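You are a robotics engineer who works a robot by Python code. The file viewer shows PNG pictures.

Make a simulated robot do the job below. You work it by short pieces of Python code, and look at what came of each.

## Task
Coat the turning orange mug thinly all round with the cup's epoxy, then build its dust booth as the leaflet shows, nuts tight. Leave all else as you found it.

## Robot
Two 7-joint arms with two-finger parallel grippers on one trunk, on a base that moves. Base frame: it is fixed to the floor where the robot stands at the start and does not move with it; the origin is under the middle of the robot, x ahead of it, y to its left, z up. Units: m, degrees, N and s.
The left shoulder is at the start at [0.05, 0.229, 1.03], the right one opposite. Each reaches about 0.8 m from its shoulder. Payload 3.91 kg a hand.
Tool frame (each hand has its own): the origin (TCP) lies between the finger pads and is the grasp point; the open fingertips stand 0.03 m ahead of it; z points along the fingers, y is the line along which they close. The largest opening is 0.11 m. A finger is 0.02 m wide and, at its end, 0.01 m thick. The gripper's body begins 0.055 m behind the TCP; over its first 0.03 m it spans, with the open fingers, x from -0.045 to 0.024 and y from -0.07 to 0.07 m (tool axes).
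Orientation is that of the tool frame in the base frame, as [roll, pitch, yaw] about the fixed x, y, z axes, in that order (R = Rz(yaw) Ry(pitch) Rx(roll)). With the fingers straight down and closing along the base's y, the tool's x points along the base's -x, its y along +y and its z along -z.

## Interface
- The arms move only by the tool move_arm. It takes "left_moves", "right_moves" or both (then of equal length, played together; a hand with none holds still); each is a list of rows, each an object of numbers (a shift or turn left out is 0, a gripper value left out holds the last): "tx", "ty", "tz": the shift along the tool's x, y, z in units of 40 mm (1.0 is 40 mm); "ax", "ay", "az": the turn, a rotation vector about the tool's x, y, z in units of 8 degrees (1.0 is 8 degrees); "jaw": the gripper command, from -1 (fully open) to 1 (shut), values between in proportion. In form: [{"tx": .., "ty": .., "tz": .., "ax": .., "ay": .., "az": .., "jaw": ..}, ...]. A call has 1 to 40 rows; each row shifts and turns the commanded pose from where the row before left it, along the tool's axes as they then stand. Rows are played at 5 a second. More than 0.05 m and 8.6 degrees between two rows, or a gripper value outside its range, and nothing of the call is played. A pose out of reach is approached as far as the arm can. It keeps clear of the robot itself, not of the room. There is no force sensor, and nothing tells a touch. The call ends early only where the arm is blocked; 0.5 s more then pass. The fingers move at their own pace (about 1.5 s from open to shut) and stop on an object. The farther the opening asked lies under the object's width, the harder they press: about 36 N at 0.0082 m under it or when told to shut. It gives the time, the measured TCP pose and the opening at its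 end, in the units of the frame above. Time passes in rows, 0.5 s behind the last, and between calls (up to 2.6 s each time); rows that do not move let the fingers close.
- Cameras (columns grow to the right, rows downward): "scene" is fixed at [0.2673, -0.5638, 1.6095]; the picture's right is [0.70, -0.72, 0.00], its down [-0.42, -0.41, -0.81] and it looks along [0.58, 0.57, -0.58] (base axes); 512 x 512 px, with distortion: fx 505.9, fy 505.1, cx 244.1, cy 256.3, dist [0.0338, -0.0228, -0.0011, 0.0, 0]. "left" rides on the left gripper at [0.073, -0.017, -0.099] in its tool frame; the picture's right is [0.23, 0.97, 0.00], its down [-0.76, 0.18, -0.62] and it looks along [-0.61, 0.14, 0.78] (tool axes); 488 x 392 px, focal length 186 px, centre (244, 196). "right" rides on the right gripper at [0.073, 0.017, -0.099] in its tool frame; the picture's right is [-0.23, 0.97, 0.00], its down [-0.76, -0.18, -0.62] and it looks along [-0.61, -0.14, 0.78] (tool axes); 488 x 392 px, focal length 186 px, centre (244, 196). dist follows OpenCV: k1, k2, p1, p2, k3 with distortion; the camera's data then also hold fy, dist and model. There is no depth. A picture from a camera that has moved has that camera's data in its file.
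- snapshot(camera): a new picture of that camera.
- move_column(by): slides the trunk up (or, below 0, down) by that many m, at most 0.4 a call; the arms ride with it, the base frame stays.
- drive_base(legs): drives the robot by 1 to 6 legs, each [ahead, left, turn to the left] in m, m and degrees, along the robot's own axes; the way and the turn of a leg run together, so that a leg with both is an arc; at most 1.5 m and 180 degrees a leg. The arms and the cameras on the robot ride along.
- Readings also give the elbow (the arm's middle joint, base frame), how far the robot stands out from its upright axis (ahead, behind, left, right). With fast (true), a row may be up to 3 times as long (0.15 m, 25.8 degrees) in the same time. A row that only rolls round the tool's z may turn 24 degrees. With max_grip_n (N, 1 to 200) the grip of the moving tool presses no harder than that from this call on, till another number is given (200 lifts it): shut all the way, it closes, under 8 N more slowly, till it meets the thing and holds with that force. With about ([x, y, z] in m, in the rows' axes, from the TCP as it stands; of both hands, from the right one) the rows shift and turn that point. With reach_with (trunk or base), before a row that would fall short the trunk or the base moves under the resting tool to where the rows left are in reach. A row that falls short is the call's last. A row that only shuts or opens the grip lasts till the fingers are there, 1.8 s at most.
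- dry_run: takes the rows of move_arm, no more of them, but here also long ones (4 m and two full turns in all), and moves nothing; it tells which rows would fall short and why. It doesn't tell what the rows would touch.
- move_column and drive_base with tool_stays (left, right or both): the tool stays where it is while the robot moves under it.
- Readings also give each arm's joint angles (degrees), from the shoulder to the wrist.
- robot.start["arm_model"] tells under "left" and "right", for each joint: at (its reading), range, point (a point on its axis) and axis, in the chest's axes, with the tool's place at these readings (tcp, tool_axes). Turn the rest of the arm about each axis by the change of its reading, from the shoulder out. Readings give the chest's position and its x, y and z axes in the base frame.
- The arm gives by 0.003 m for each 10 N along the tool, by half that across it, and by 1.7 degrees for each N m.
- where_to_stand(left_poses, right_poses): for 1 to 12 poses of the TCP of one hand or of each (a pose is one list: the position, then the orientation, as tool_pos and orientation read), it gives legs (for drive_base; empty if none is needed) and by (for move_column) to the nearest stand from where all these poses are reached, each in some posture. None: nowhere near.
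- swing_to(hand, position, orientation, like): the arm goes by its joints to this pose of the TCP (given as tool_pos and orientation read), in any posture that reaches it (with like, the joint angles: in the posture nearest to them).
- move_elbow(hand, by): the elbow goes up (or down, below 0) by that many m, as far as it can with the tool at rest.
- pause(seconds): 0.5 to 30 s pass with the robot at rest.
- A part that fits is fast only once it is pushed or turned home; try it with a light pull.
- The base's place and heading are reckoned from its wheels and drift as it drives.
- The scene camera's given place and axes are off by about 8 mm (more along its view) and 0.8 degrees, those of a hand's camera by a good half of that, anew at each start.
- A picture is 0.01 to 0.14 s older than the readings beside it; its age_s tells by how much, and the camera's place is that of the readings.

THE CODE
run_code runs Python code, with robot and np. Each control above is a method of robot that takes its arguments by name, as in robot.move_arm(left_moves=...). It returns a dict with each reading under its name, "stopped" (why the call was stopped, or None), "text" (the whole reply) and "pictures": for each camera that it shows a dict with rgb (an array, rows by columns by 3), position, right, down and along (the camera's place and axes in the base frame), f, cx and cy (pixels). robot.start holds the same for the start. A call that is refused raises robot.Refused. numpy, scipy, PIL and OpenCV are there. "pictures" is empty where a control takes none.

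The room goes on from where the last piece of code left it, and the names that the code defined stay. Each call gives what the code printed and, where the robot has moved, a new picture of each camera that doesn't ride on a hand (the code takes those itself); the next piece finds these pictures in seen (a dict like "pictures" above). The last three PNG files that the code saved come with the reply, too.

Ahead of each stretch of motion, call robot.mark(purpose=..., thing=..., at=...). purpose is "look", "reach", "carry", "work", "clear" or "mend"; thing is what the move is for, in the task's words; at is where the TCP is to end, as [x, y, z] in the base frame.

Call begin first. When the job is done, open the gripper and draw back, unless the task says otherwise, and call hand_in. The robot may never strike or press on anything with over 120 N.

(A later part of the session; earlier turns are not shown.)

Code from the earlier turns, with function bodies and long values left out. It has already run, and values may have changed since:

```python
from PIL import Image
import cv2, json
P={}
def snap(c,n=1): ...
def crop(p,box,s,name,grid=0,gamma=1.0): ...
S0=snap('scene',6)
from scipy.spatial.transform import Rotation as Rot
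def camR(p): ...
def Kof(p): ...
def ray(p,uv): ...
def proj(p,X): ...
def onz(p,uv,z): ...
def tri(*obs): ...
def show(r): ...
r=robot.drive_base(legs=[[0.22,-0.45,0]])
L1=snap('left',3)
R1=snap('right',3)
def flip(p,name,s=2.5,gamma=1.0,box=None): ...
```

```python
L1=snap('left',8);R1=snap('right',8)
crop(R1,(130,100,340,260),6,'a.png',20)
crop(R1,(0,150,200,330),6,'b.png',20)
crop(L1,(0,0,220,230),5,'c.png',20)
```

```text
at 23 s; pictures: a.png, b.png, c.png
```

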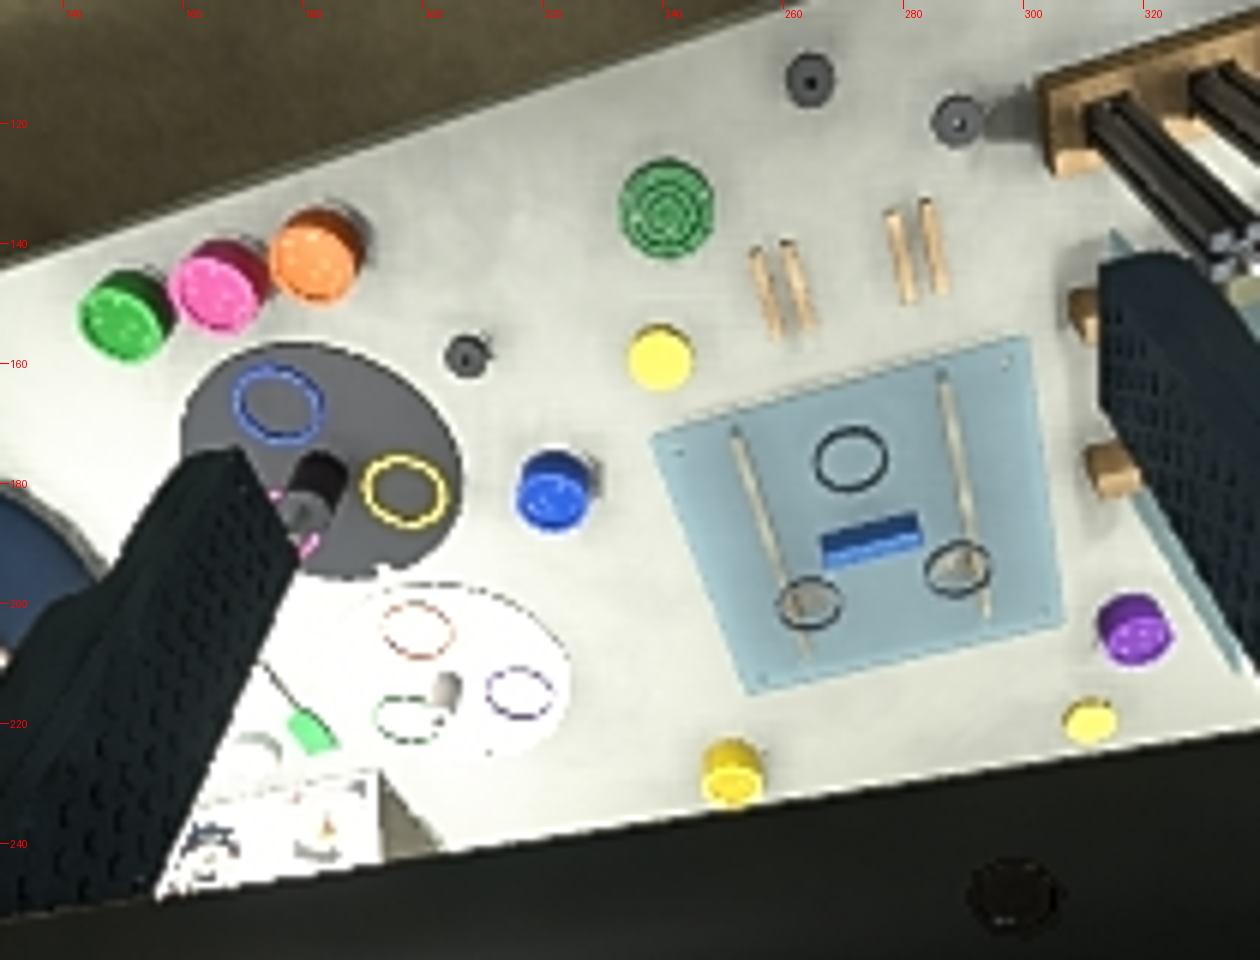

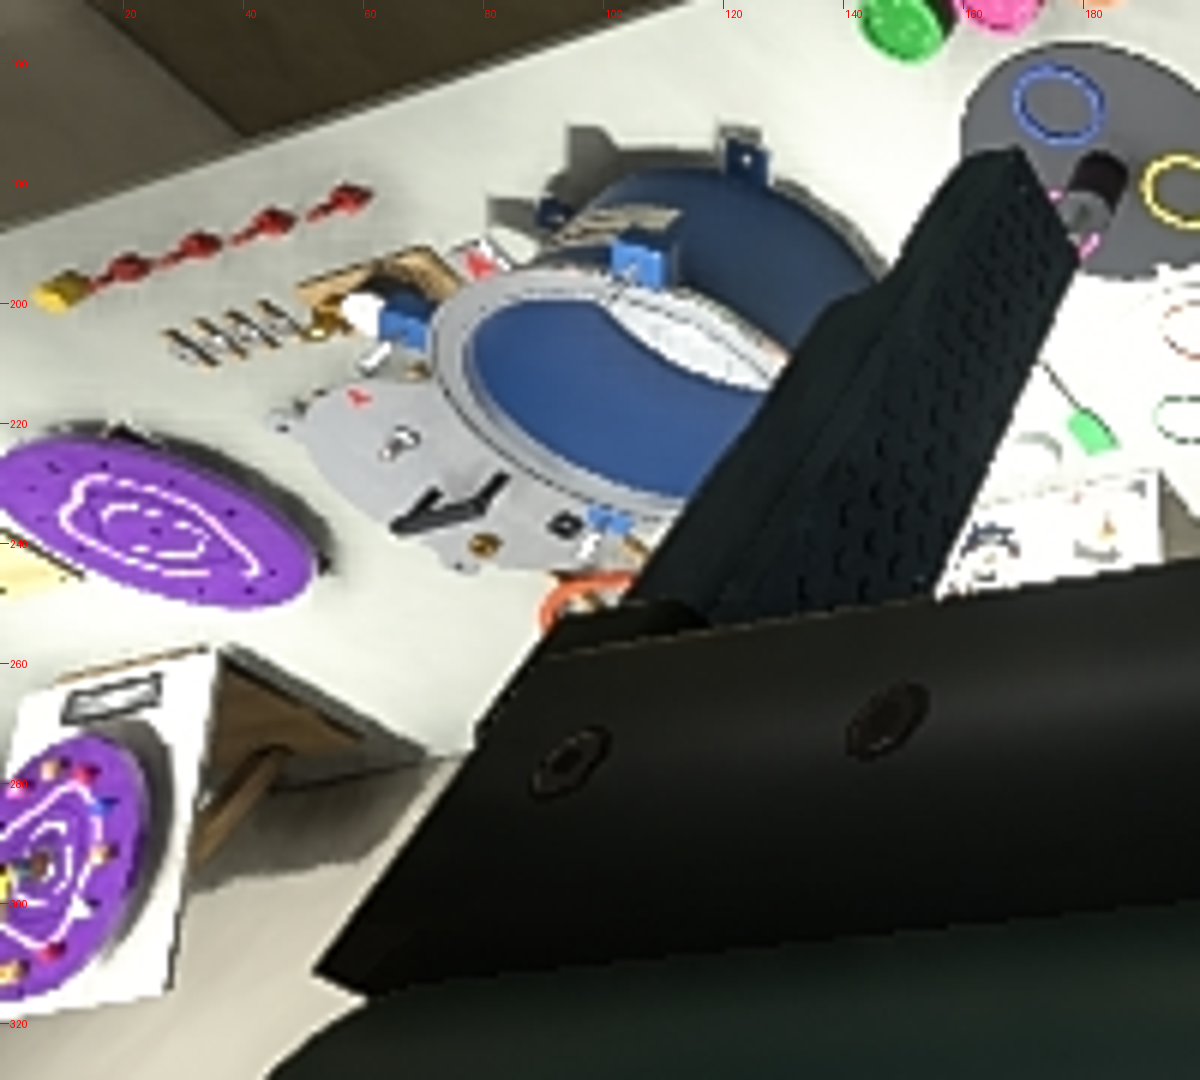

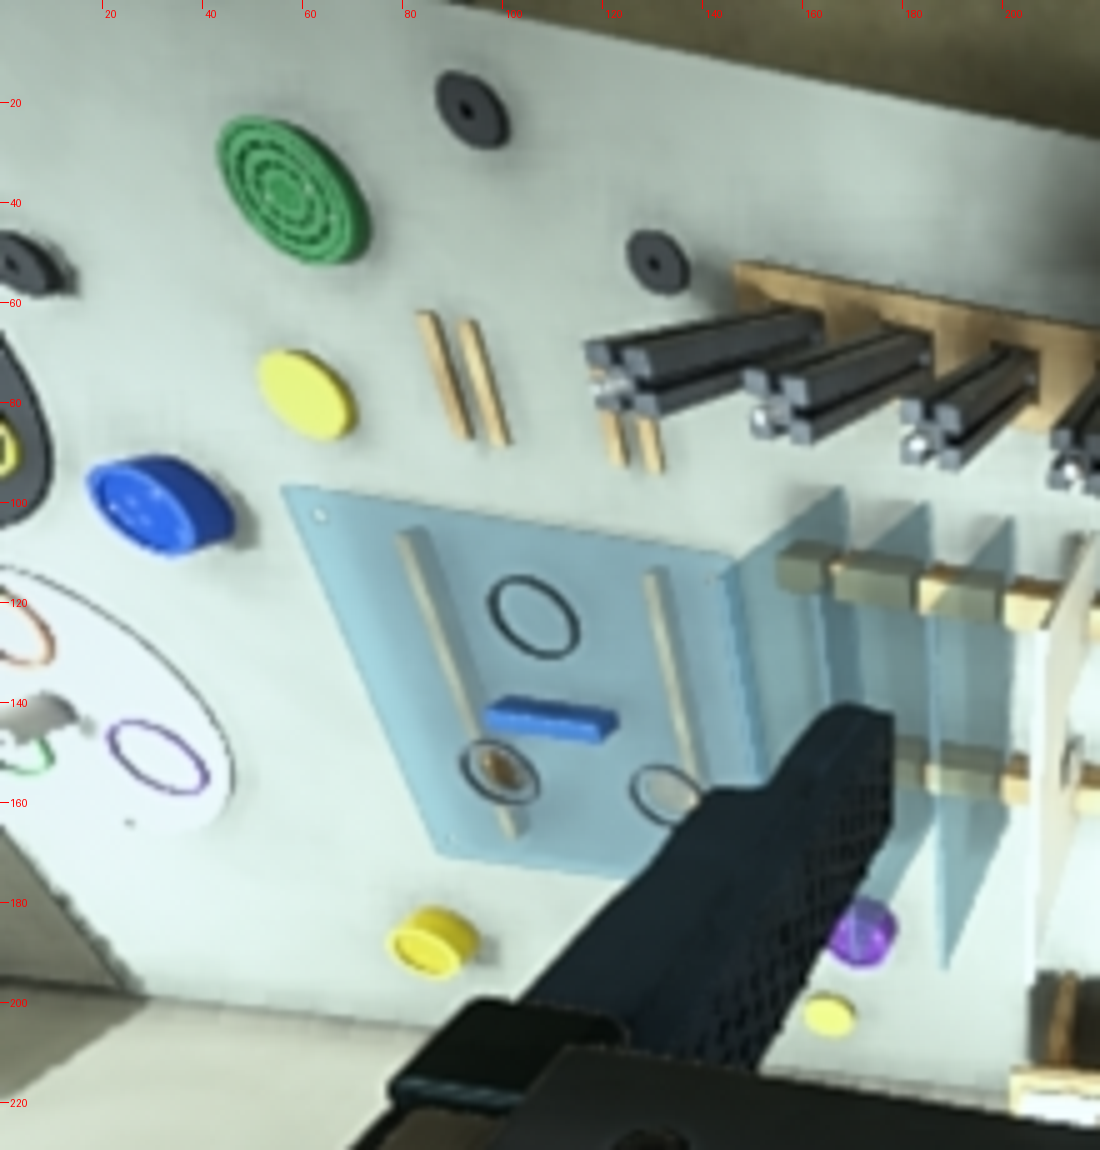

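```python
for nm,a,b in [('nutA',(92.5,21.5),(264.3,112.7)),('nutB',(130,52),(289,119.5)),('nutC',(1.5,52),(207,158.7)),('green',(57.5,37.5),(240,134)),('yel1',(60.5,78),(239,159)),('yel2',(165,202.5),(310.5,219.5)),('roofFR',(55.5,96.5),(237.5,172)),('roofBR',(86.5,170),(254,215)),('baseFR',(248.5,99),(392,107))]:
    print(nm,tri((L1,a),(R1,b)))
for uv in [(181,221),(171,224),(172,210),(57,182),(9,198),(25,235),(100,215),(95,250),(0,188),(192,228)]: print(uv,onz(R1,uv,0.80))
robot.mark(purpose='look',thing='epoxy cup, green cap and dial',at=[0.60,-1.39,1.365])
r=robot.drive_base(legs=[[0.0,-0.70,0]]); show(r)
L2=snap('left',6);R2=snap('right',6)
flip(L2,'a.png');flip(R2,'b.png')
```

```text
nutA (array([ 0.7116, -0.646 ,  0.7924]), [array([-0.3,  1.4]), array([ 0.1, -0.9])])
nutB (array([ 0.7525, -0.5659,  0.792 ]), [array([-0.4,  1.3]), array([ 0.2, -0.9])])
nutC (array([ 0.8321, -0.8948,  0.791 ]), [array([-0.3,  1.2]), array([ 0. , -0.8])])
green (array([ 0.7659, -0.744 ,  0.7869]), [array([-0.3,  1.4]), array([ 0.1, -0.9])])
yel1 (array([ 0.8639, -0.7718,  0.7835]), [array([-0.5,  1.5]), array([ 0.1, -1.1])])
yel2 (array([ 1.2834, -0.4932,  0.7802]), [array([-0.5,  1.1]), array([-0., -1.])])
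roofFR (array([ 0.9133, -0.7901,  0.7991]), [array([-0.4,  1.1]), array([ 0. , -0.8])])
roofBR (array([ 1.1646, -0.7694,  0.8028]), [array([-0.7,  1.3]), array([ 0. , -1.1])])
baseFR (array([ 0.784 , -0.2368,  0.8049]), [array([-0.4,  0.8]), array([ 0.3, -0.7])])
(181, 221) [ 1.1341 -1.1425  0.8   ]
(171, 224) [ 1.1433 -1.2025  0.8   ]
(172, 210) [ 1.0535 -1.1524  0.8   ]
(57, 182) [ 0.7931 -1.5597  0.8   ]
(9, 198) [ 0.8185 -1.8489  0.8   ]
(25, 235) [ 1.0471 -2.0222  0.8   ]
(100, 215) [ 1.0056 -1.5162  0.8   ]
(95, 250) [ 1.25   -1.7452  0.8   ]
(0, 188) [ 0.7641 -1.8313  0.8   ]
(192, 228) [ 1.1961 -1.1085  0.8   ]
{'stopped': None, 't': 29.8, 'left_tool_pos': [0.7505, -0.9408, 1.309], 'left_orientation': [179.9, 0.0, -178.9], 'left_opening': 0.11, 'left_joint angles': [117.8, 24.3, -86.1, 60.9, -74.0, 115.2, -138.9], 'left_elbow': [0.5322, -0.7795, 1.3668], 'right_tool_pos': [0.617, -1.3716, 1.3645], 'right_orientation': [179.9, 0.1, -179.1], 'right_opening': 0.1099, 'right_joint angles': [144.9, 45.4, -105.0, 88.6, -51.4, 115.3, -133.0], 'right_elbow': [0.4278, -1.5624, 1.416], 'robot x, y, heading': [0.2303, -1.1252, 1.4], 'chest position': [0.2325, -1.126, 1.229]}
at 32 s; pictures: scene, a.png, b.png
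```

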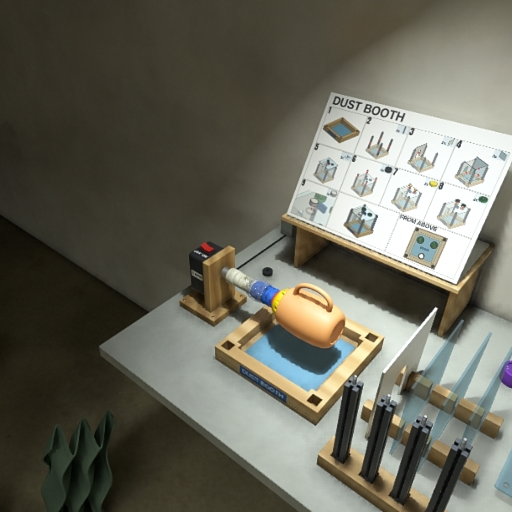

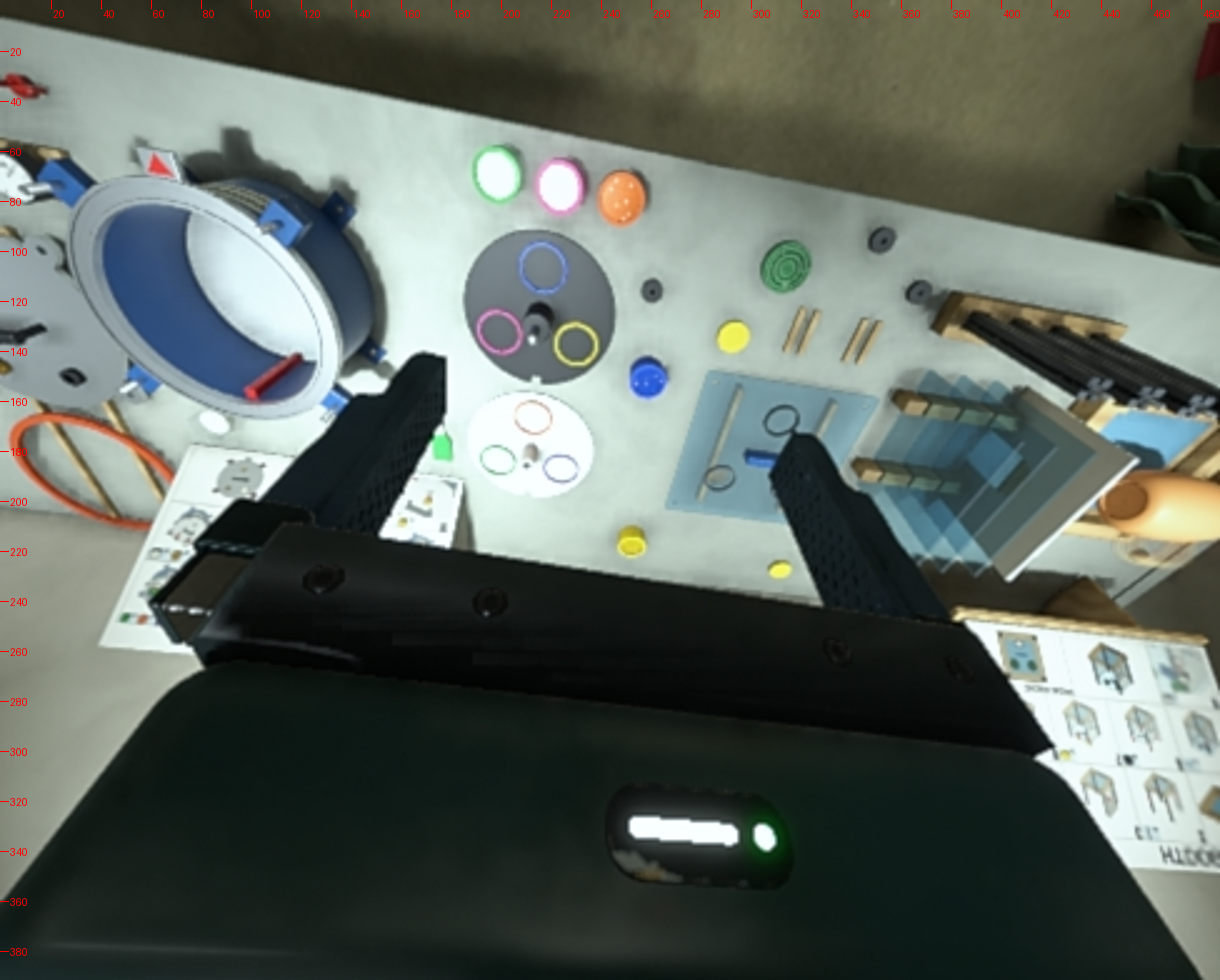

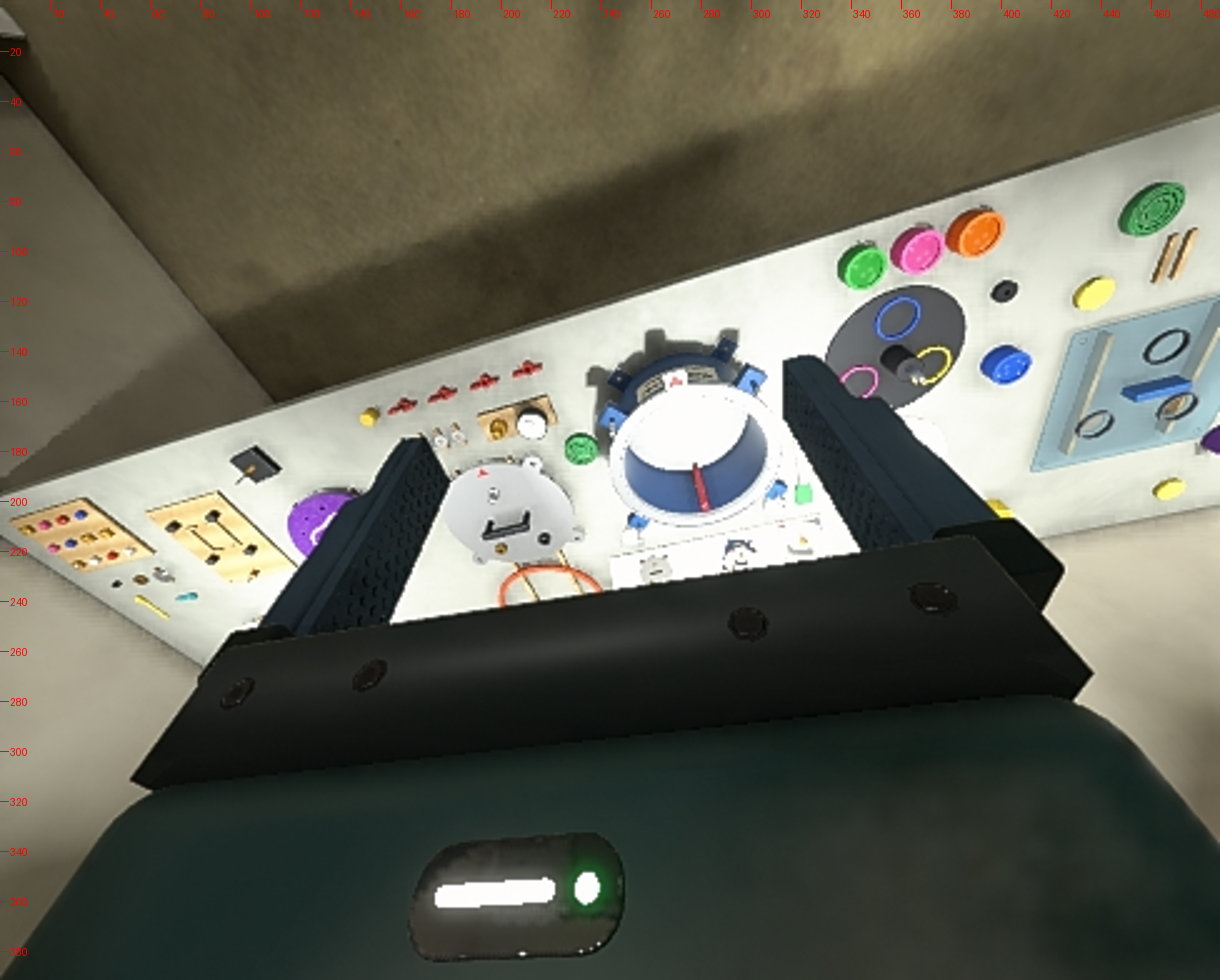

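```python
crop(L2,(40,110,220,230),7,'a.png',20,1.3)
crop(R2,(170,130,380,250),6,'b.png',20,2.2)
crop(R2,(0,150,200,280),6,'c.png',20,1.5)
for uv in [(85,168),(147,152),(176,178),(175,160)]: print(uv,onz(L2,uv,0.79))
for uv in [(232,179),(320,197),(212,169)]: print(uv,onz(R2,uv,0.79))
```

```text
(85, 168) [ 1.1745 -1.4562  0.79  ]
(147, 152) [ 1.0481 -1.2231  0.79  ]
(176, 178) [ 1.1361 -1.1199  0.79  ]
(175, 160) [ 1.0562 -1.1253  0.79  ]
(232, 179) [ 0.9626 -1.5003  0.79  ]
(320, 197) [ 1.1448 -1.1274  0.79  ]
(212, 169) [ 0.8974 -1.5687  0.79  ]
at 32 s; pictures: a.png, b.png, c.png
```

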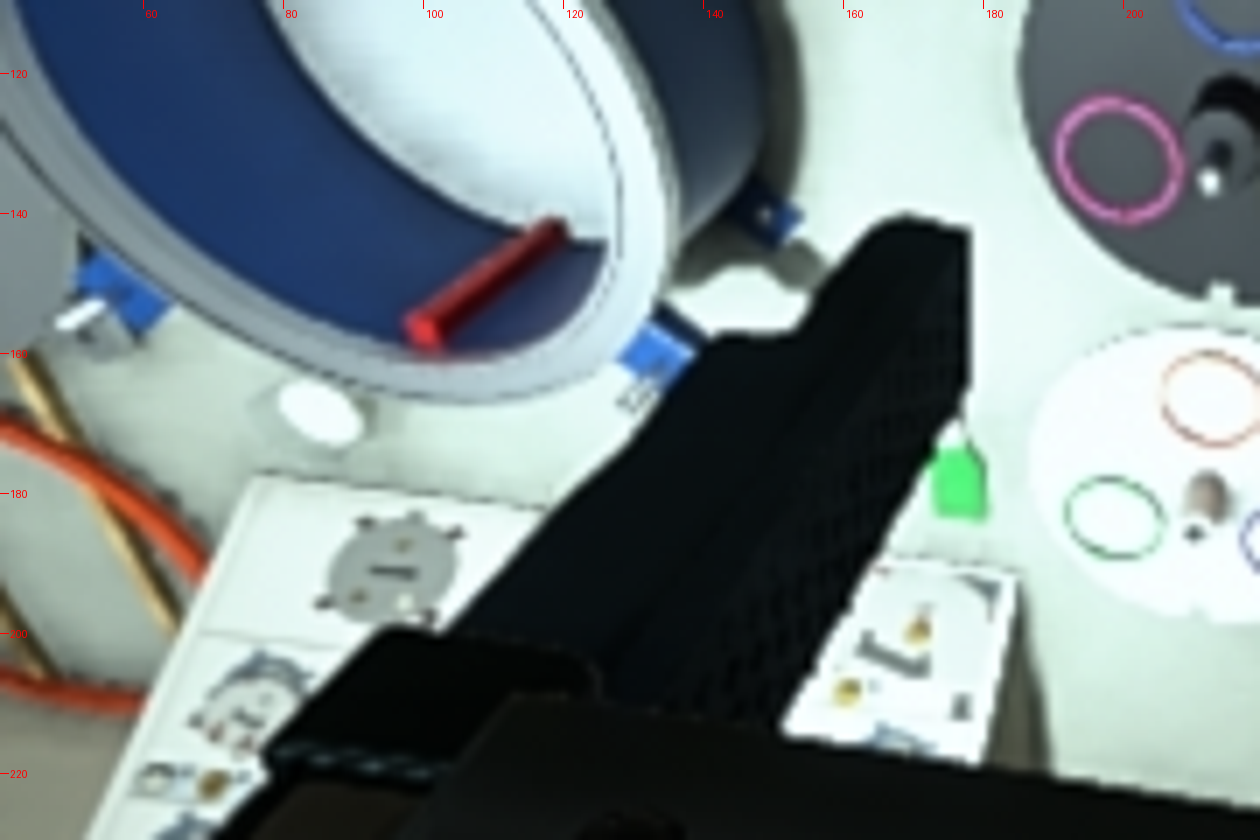

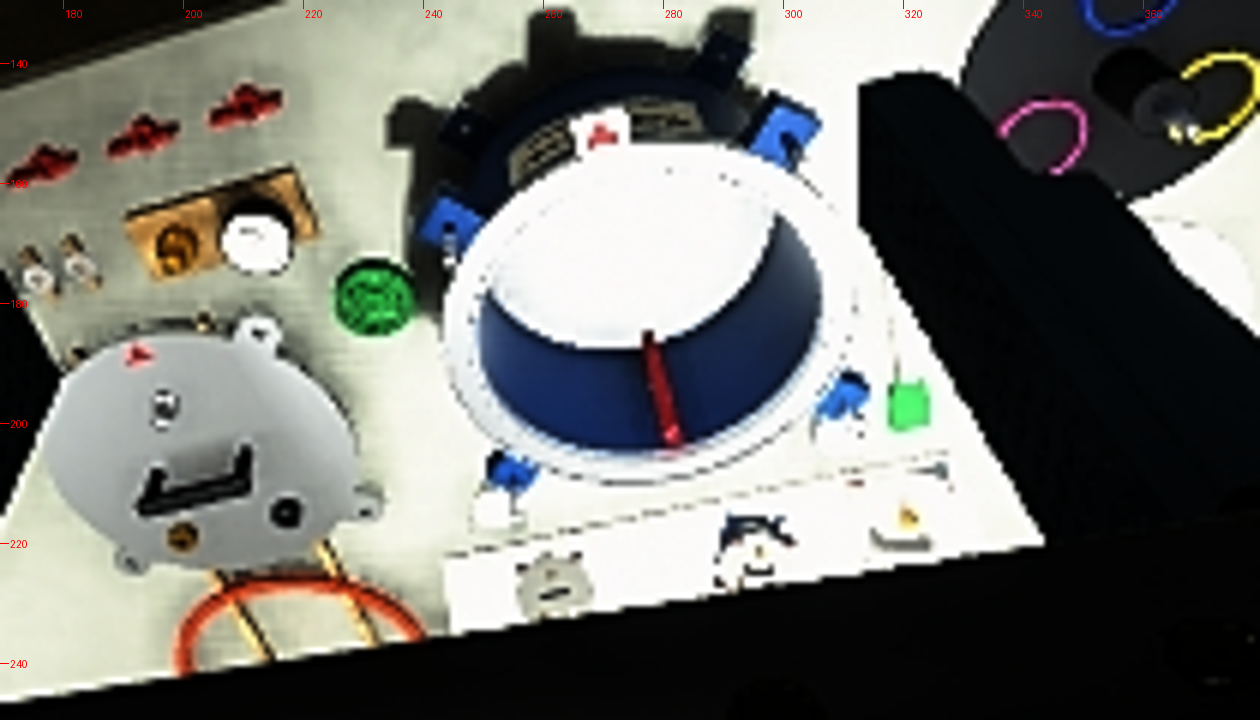

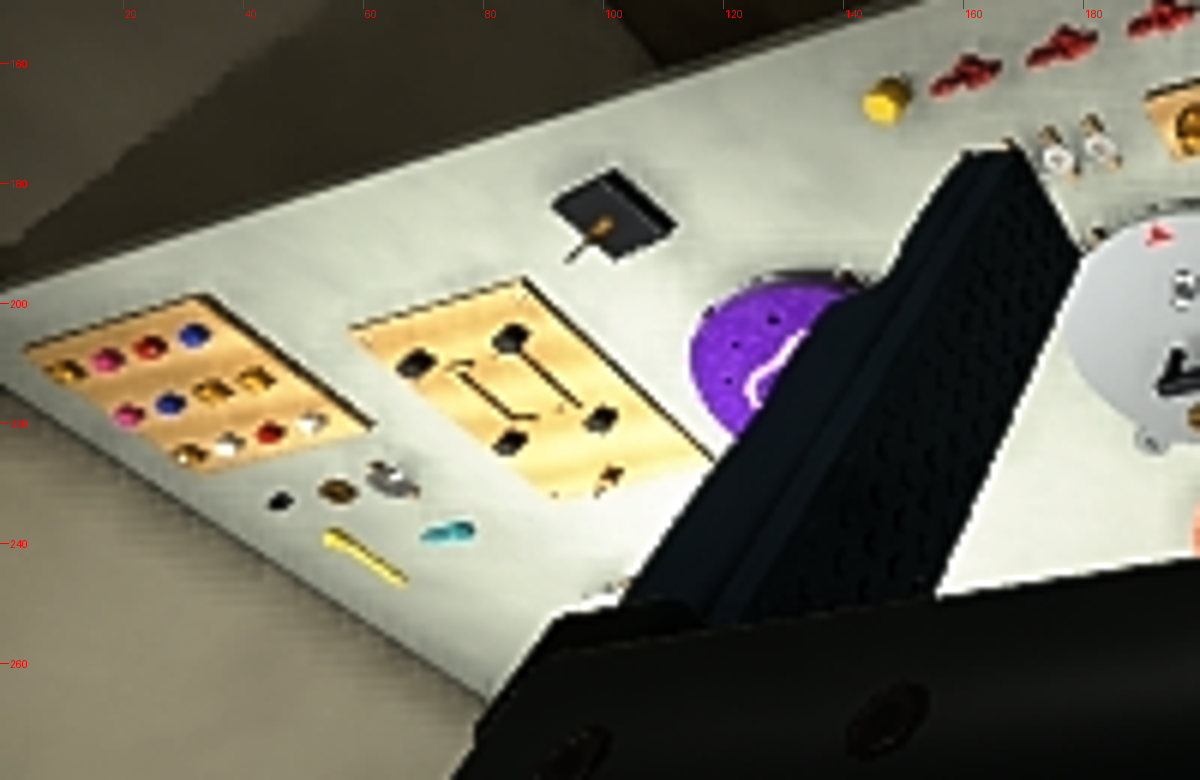

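```python
from scipy.spatial.transform import Slerp
ST={}
def upd(r):
    ST.update({k:v for k,v in r.items() if k not in('pictures',)}); return r
upd(r)
def E(rpy): return Rot.from_euler('xyz',rpy,degrees=True)
def eul(R): return list(np.round(R.as_euler('xyz',degrees=True),2))
def pose(h): return np.array(ST[h+'_tool_pos'],float),E(ST[h+'_orientation'])
DOWN=E([180,0,180])
def ori(yaw=0,tilt=0,side=0):
    # yaw about base z; tilt>0: fingers lean ahead (away from camera side); side>0: fingers lean to the left
    return Rot.from_euler('z',yaw,degrees=True)*Rot.from_euler('y',-tilt,degrees=True)*Rot.from_euler('x',side,degrees=True)*DOWN
def jaw_of(w): return float(np.clip(1-2*w/0.11,-1,1))
def dense(p0,R0,wps,step,astep,blend=0.0):
    """wps: list of (pos,Rot or None[,jaw]) -> list of (pos,Rot,jaw)"""
    out=[];p,R=np.array(p0),R0
    for w in wps:
        q=np.array(w[0],float) if w[0] is not None else p; Q=w[1] if len(w)>1 and w[1] is not None else R
        j=w[2] if len(w)>2 else None; st=w[3] if len(w)>3 else step
        ang=np.degrees((R.inv()*Q).magnitude())
        n=max(1,int(np.ceil(max(np.linalg.norm(q-p)/st,ang/astep)-1e-6)))
        rv=(R.inv()*Q).as_rotvec()
        for i in range(1,n+1):
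            out.append((p+(q-p)*i/n,R*Rot.from_rotvec(rv*i/n),j))
        p,R=q,Q
    return out
def torows(p,R,seq):
    rows=[]
    for q,Q,j in seq:
        t=R.inv().apply(q-p)/0.04; a=np.degrees((R.inv()*Q).as_rotvec())/8
        d=dict(zip(['tx','ty','tz','ax','ay','az'],[float(round(x,5)) for x in list(t)+list(a)]))
        if j is not None: d['jaw']=float(j)
        rows.append(d); p,R=q,Q
    return rows
def brief(r,hs=('left','right')):
    s='t=%s stop=%s base=%s cz=%.3f'%(r['t'],r['stopped'],r['robot x, y, heading'],r['chest position'][2])
    for h in hs: s+='\n  %s %s %s open=%s q=%s elb=%s'%(h,r[h+'_tool_pos'],r[h+'_orientation'],r[h+'_opening'],r[h+'_joint angles'],r[h+'_elbow'])
    print(s)
def dry(h,wps):
    p,R=pose(h); seq=dense(p,R,wps,0.15,25)
    r=robot.dry_run(**{h+'_moves':torows(p,R,seq)}); print(r['text']); return r
def go(h,wps,step=0.045,astep=8.0,quiet=False,**kw):
    p,R=pose(h); seq=dense(p,R,wps,step,astep); rows=torows(p,R,seq)
    for i in range(0,len(rows),40):
        r=upd(robot.move_arm(**{h+'_moves':rows[i:i+40]},**kw))
        if r['stopped']: break
    if not quiet or r['stopped']: brief(r,(h,))
    if r['stopped'] or 'short' in r['text']: print(r['text'].split('\nt:')[0][:600])
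    return r
print(ori(0,30).apply([0,0,1]),ori(0,0,20).apply([0,0,1]))
dry('left',[([0.93,-1.08,1.12],ori(0,20))])
print(robot.where_to_stand(left_poses=[[1.07,-1.12,0.80,180,0,180]])['text'])
print(robot.where_to_stand(right_poses=[[1.28,-0.49,0.80]+eul(ori(0,45))])['text'])
print(robot.where_to_stand(right_poses=[[1.28,-0.49,0.80]+eul(ori(0,0))])['text'])
```

```text
[ 0.5    0.    -0.866] [ 0.      0.342  -0.9397]
left hand would fall short: row 2 (row 2: the arm is stretched; short by 0.02 m and 1.0 degrees; no clear posture reaches the last pose from here; it does with the base 0.1 m ahead and 0.0 to the left; it does with the tool turned by [0.0, -30.0, 0.0] degrees about the base axes; with reach_with the robot looks for a place from which the rows are in reach)
legs: [[0.3, -0.075, 0.0], [0.0, 0.0, -15.0]]
by: -0.1
legs: [[0.225, 0.6, 0.0], [0.0, 0.0, 60.0]]
by: -0.2
legs: None
by: None
at 36 s; pictures: scene
```

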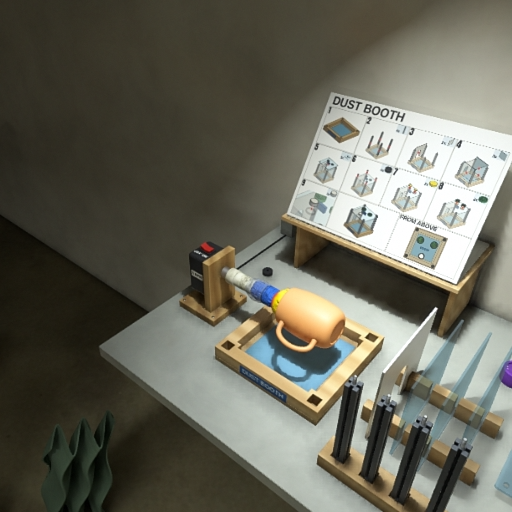

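```python
import time
def wts(h,poses):
    t=time.time()
    r=robot.where_to_stand(**{h+'_poses':[list(map(float,p))+[float(x) for x in eul(R)] for p,R in poses]})
    x,y,th=ST['robot x, y, heading']
    if r['legs'] is None: print('None',round(time.time()-t,1)); return None
    for a,l,tn in r['legs']:
        c,s=np.cos(np.radians(th)),np.sin(np.radians(th)); x+=a*c-l*s;y+=a*s+l*c;th+=tn
    print('stand',round(x,3),round(y,3),round(th,1),'chest z',round(ST['chest position'][2]+r['by'],3),round(time.time()-t,1))
for x in [1.05,1.10,1.15,1.2,1.25]:
    print(x,end=' ');wts('left',[([x,-0.9,0.80],DOWN)])
```

```text
1.05 stand 0.53 -1.118 1.4 chest z 1.129 1.6
1.1 stand 0.53 -1.118 -13.6 chest z 1.129 0.4
1.15 stand 0.453 -1.045 -58.6 chest z 1.029 0.4
1.2 stand 0.452 -0.97 -58.6 chest z 1.029 0.4
1.25 stand 0.453 -1.045 -58.6 chest z 1.029 0.4
at 39 s; pictures: scene
```

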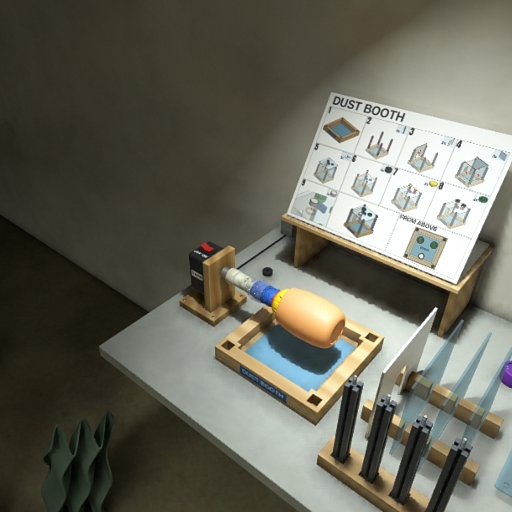

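```python
def drive_to(x,y,th=0,**kw):
    X,Y,T=ST['robot x, y, heading']; c,s=np.cos(np.radians(T)),np.sin(np.radians(T))
    dx,dy=x-X,y-Y
    r=upd(robot.drive_base(legs=[[float(dx*c+dy*s),float(-dx*s+dy*c),float(th-T)]],**kw)); brief(r)
    if r['stopped']: print(r['text'][:400])
    return r
def column_to(z,**kw):
    r=upd(robot.move_column(by=float(z-ST['chest position'][2]),**kw)); brief(r); return r
robot.mark(purpose='look',thing='epoxy cup and brush',at=[0.94,-1.12,1.2])
drive_to(0.42,-1.29,0)
column_to(1.13)
L3=snap('left',6);R3=snap('right',6)
flip(L3,'a.png');flip(R3,'b.png')
```

```text
t=41.3 stop=None base=[0.4153, -1.2883, -0.7] cz=1.230
  left [0.9389, -1.1201, 1.3078] [-180.0, -0.1, 179.5] open=0.11 q=[117.8, 24.3, -86.1, 60.9, -74.0, 115.3, -138.9] elb=[0.7223, -0.962, 1.3667]
  right [0.7923, -1.5489, 1.3659] [180.0, 0.0, 179.4] open=0.1099 q=[144.9, 45.4, -105.0, 88.6, -51.4, 115.3, -133.0] elb=[0.6005, -1.7305, 1.4155]
t=43.2 stop=None base=[0.4157, -1.2887, -0.7] cz=1.130
  left [0.9382, -1.1228, 1.2102] [-180.0, 0.0, 179.4] open=0.11 q=[117.9, 24.3, -86.2, 60.9, -74.0, 115.2, -138.9] elb=[0.7239, -0.9577, 1.2645]
  right [0.793, -1.5485, 1.2652] [180.0, 0.0, 179.4] open=0.1099 q=[144.9, 45.4, -104.9, 88.6, -51.4, 115.4, -133.0] elb=[0.5978, -1.7329, 1.3188]
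at 46 s; pictures: scene, a.png, b.png
```

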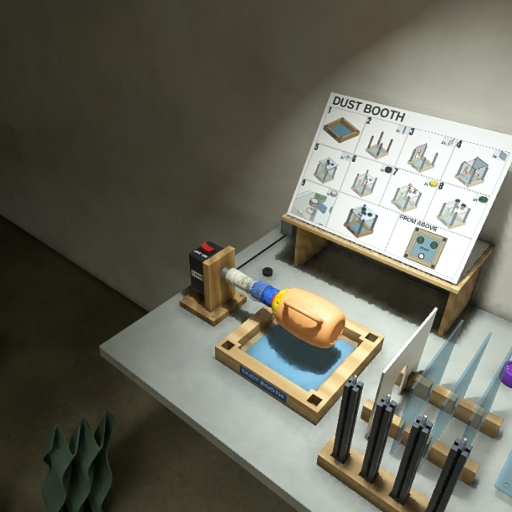

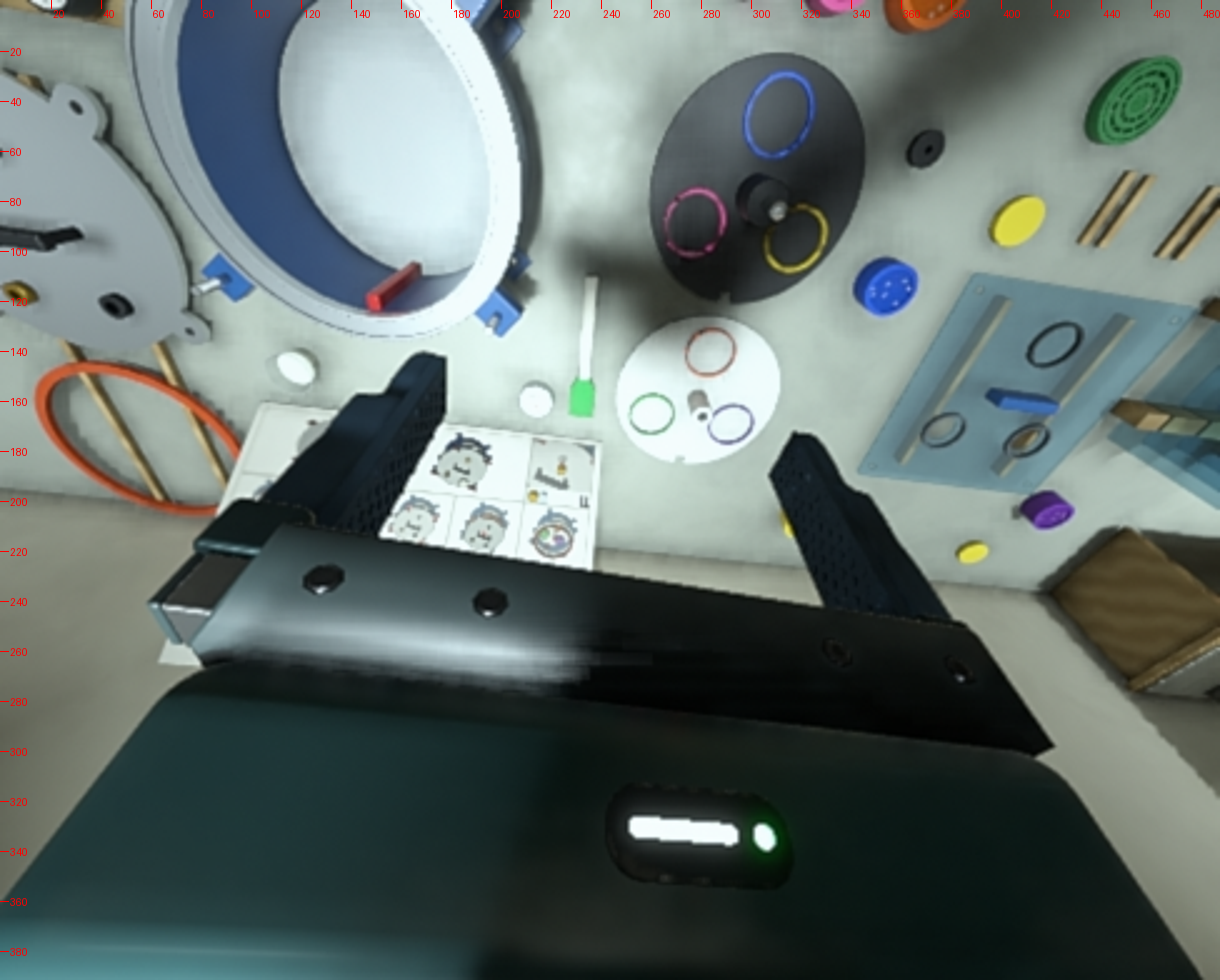

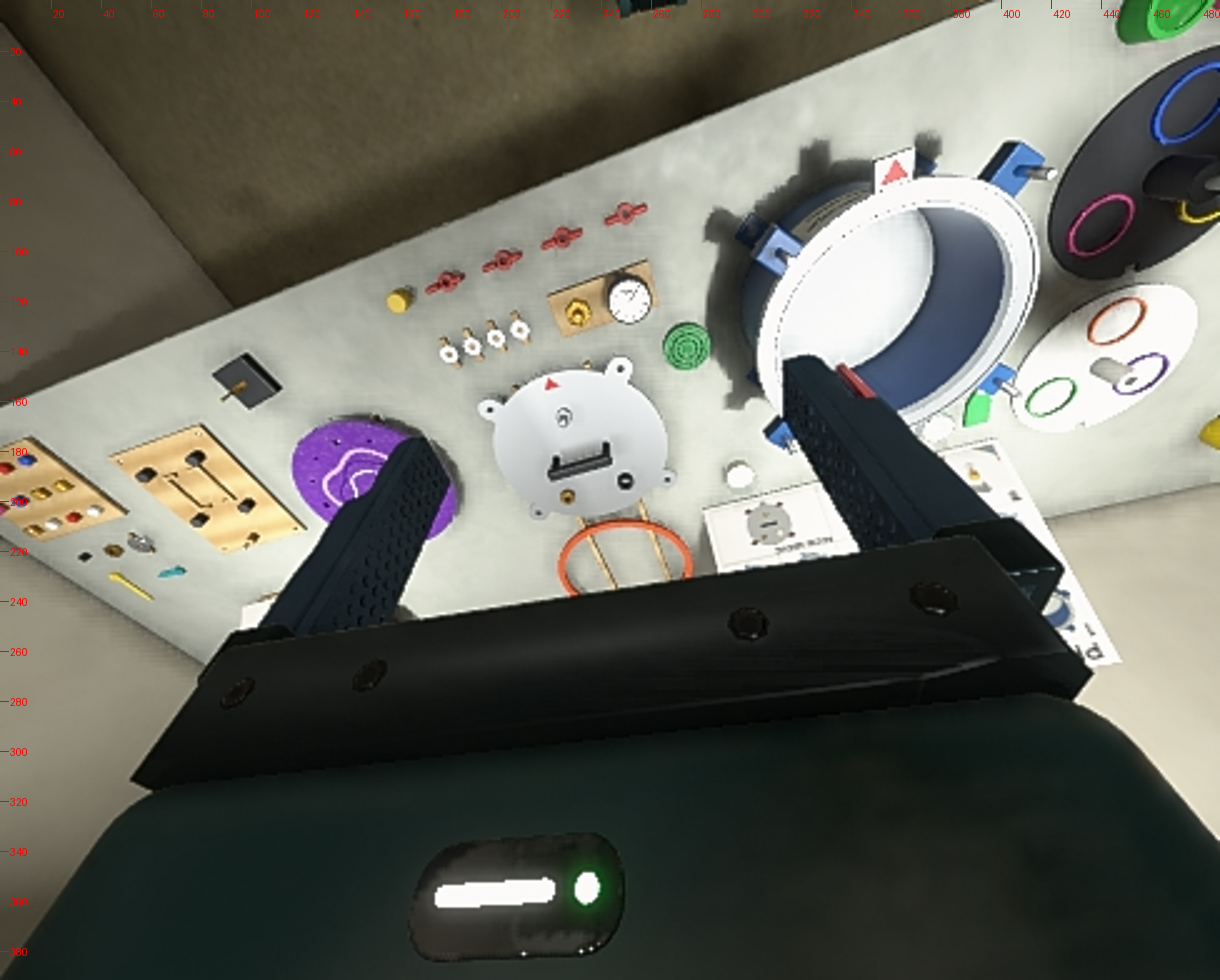

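```python
crop(L3,(100,95,260,185),8,'a.png',10,1.4)
crop(R3,(280,150,410,210),9,'b.png',10,1.8)
crop(R1,(160,200,200,240),16,'c.png',10,3)
for nm,a,b in [('white',(118,146),(295.5,189)),('cup',(214,159),(374,170)),('blade',(232,159),(391,163)),('lidhole',(30,42),(248,147))]:
    print(nm,tri((L3,a),(R3,b)))
print(onz(L3,(236,110),0.79),onz(L3,(232,166),0.79),onz(L3,(233,151),0.79))
```

```text
white (array([ 1.1642, -1.443 ,  0.8042]), [array([-0.4,  0.9]), array([ 0. , -0.7])])
cup (array([ 1.1494, -1.1697,  0.7983]), [array([-0.5,  1.1]), array([ 0.2, -1.1])])
blade (array([ 1.1379, -1.1158,  0.7946]), [array([-0.4,  0.7]), array([ 0.2, -0.7])])
lidhole (array([ 0.9593, -1.5775,  0.8059]), [array([-0.5,  1.7]), array([ 0.1, -1.2])])
[ 0.9962 -1.1301  0.79  ] [ 1.1617 -1.1105  0.79  ] [ 1.1109 -1.1168  0.79  ]
at 46 s; pictures: a.png, b.png, c.png
```

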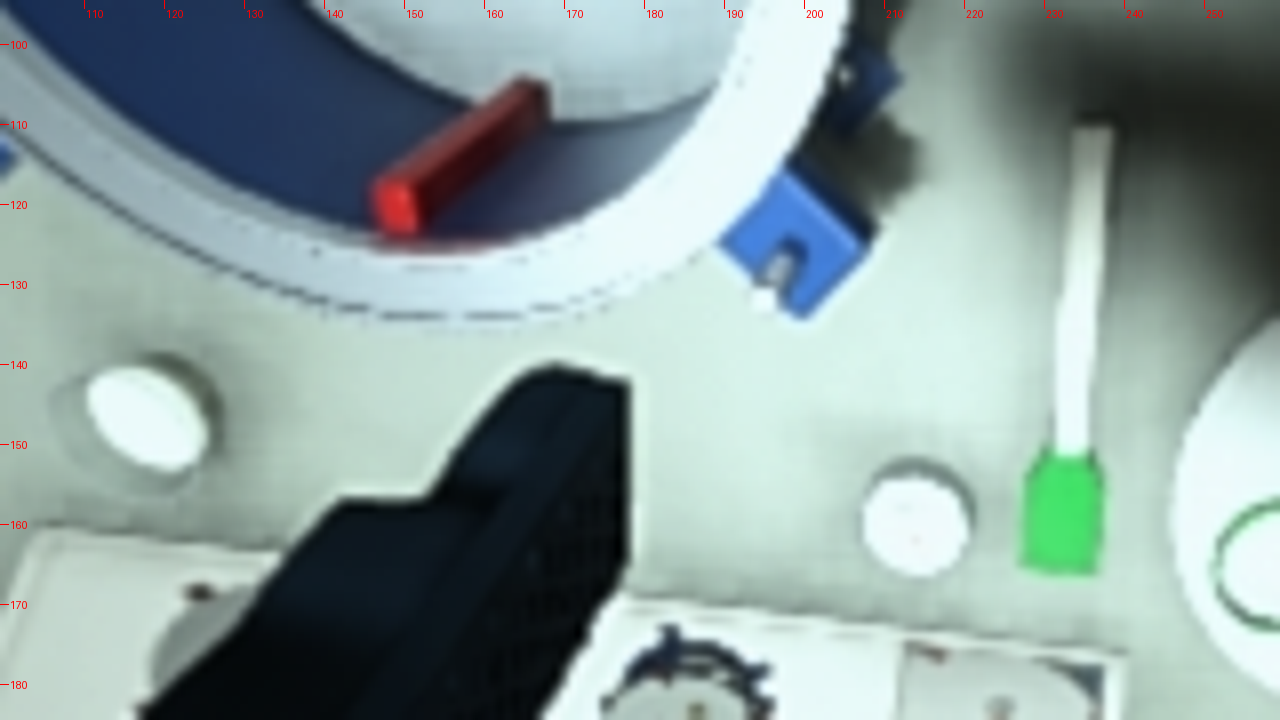

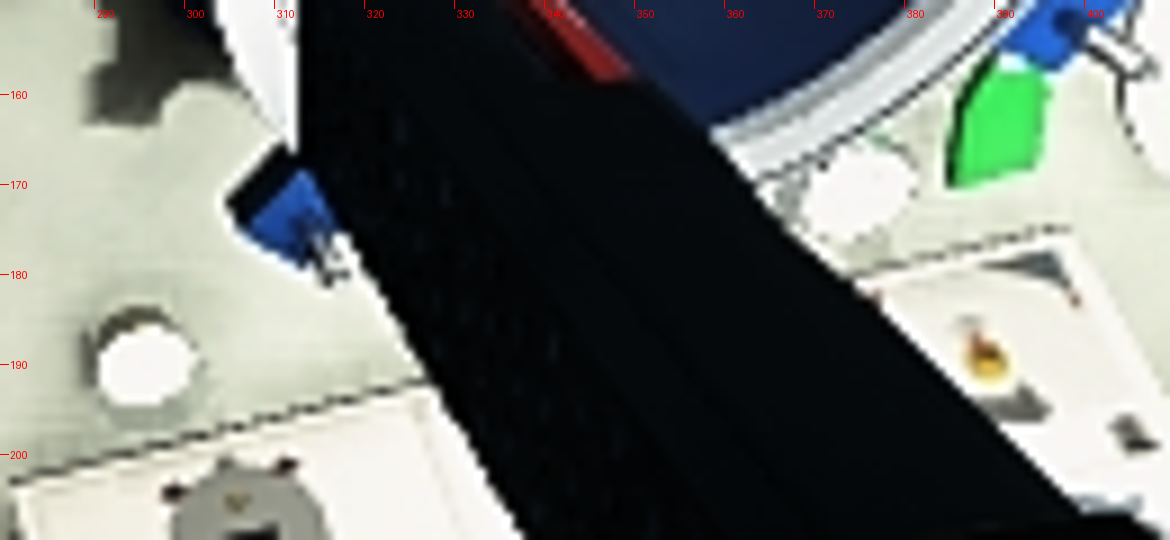

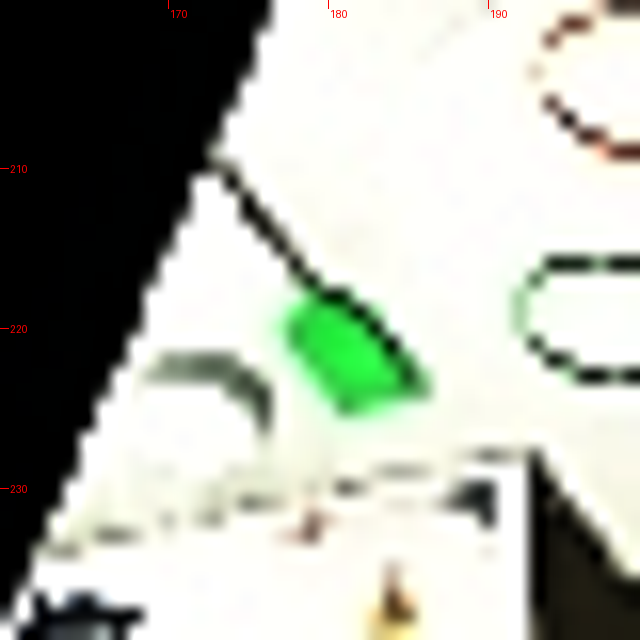

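```python
def film(c,n):
    out=[]
    for i in range(n):
        r=robot.snapshot(camera=c); p=r['pictures'][c]; p['t']=r.get('t'); out.append(p)
    return out,r
F0,r=film('scene',60)
print([k for k in r]); print([p['t'] for p in F0][:60]); print([p['age_s'] for p in F0][:10])
def mosaic(ims,cols,name,s=1):
    h,w=ims[0].shape[:2]; rows=(len(ims)+cols-1)//cols
    M=np.zeros((rows*h,cols*w,3),np.uint8)
    for i,a in enumerate(ims): M[i//cols*h:(i//cols+1)*h,i%cols*w:(i%cols+1)*w]=a
    im=Image.fromarray(M); im.resize((int(im.width*s),int(im.height*s)),Image.BICUBIC).save(name)
mosaic([p['rgb'][265:370,255:360] for p in F0[::2]],6,'a.png',2.2)
```

```text
['stopped', 'text', 'taken', 'pictures']
[None, None, None, None, None, None, None, None, None, None, None, None, None, None, None, None, None, None, None, None, None, None, None, None, None, None, None, None, None, None, None, None, None, None, None, None, None, None, None, None, None, None, None, None, None, None, None, None, None, None, None, None, None, None, None, None, None, None, None, None]
[0.026, 0.025, 0.048, 0.037, 0.026, 0.025, 0.047, 0.036, 0.035, 0.024]
at 60 s; pictures: a.png
```

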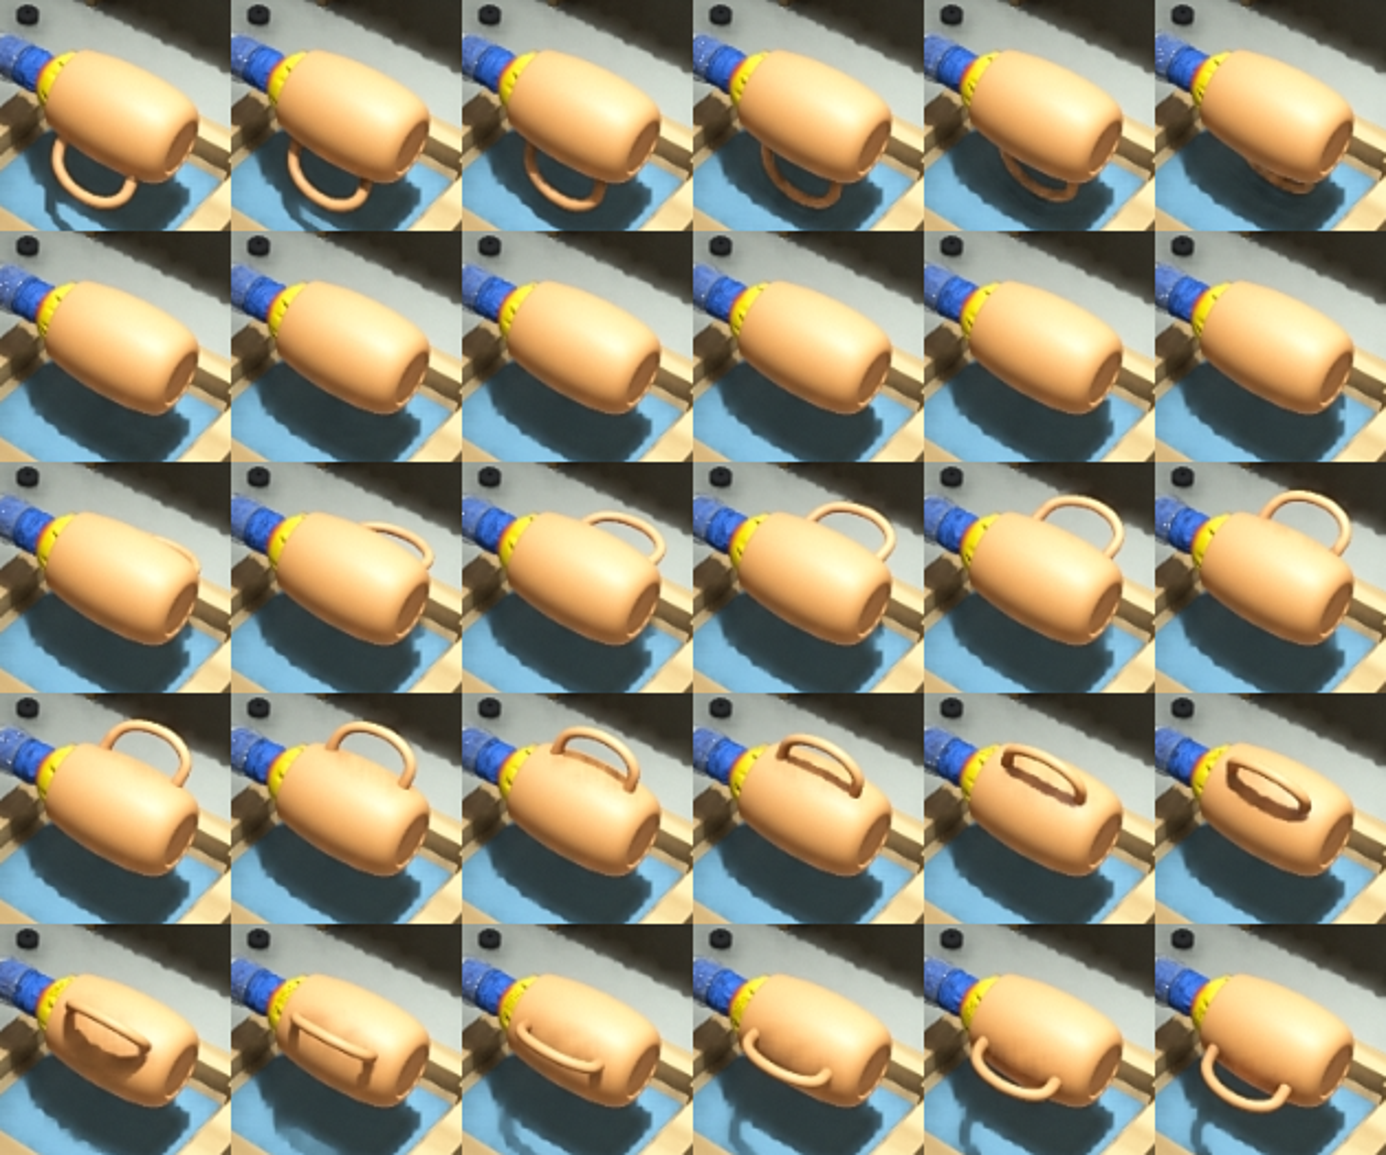

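```python
print(r['taken'],r['text'])
crop(L3,(0,0,250,200),5,'a.png',10,1.2)
crop(R3,(230,40,480,240),5,'b.png',10,1.4)
crop(L2,(0,40,250,240),5,'c.png',10,1.2)
```

```text
taken
at 60 s; pictures: a.png, b.png, c.png
```

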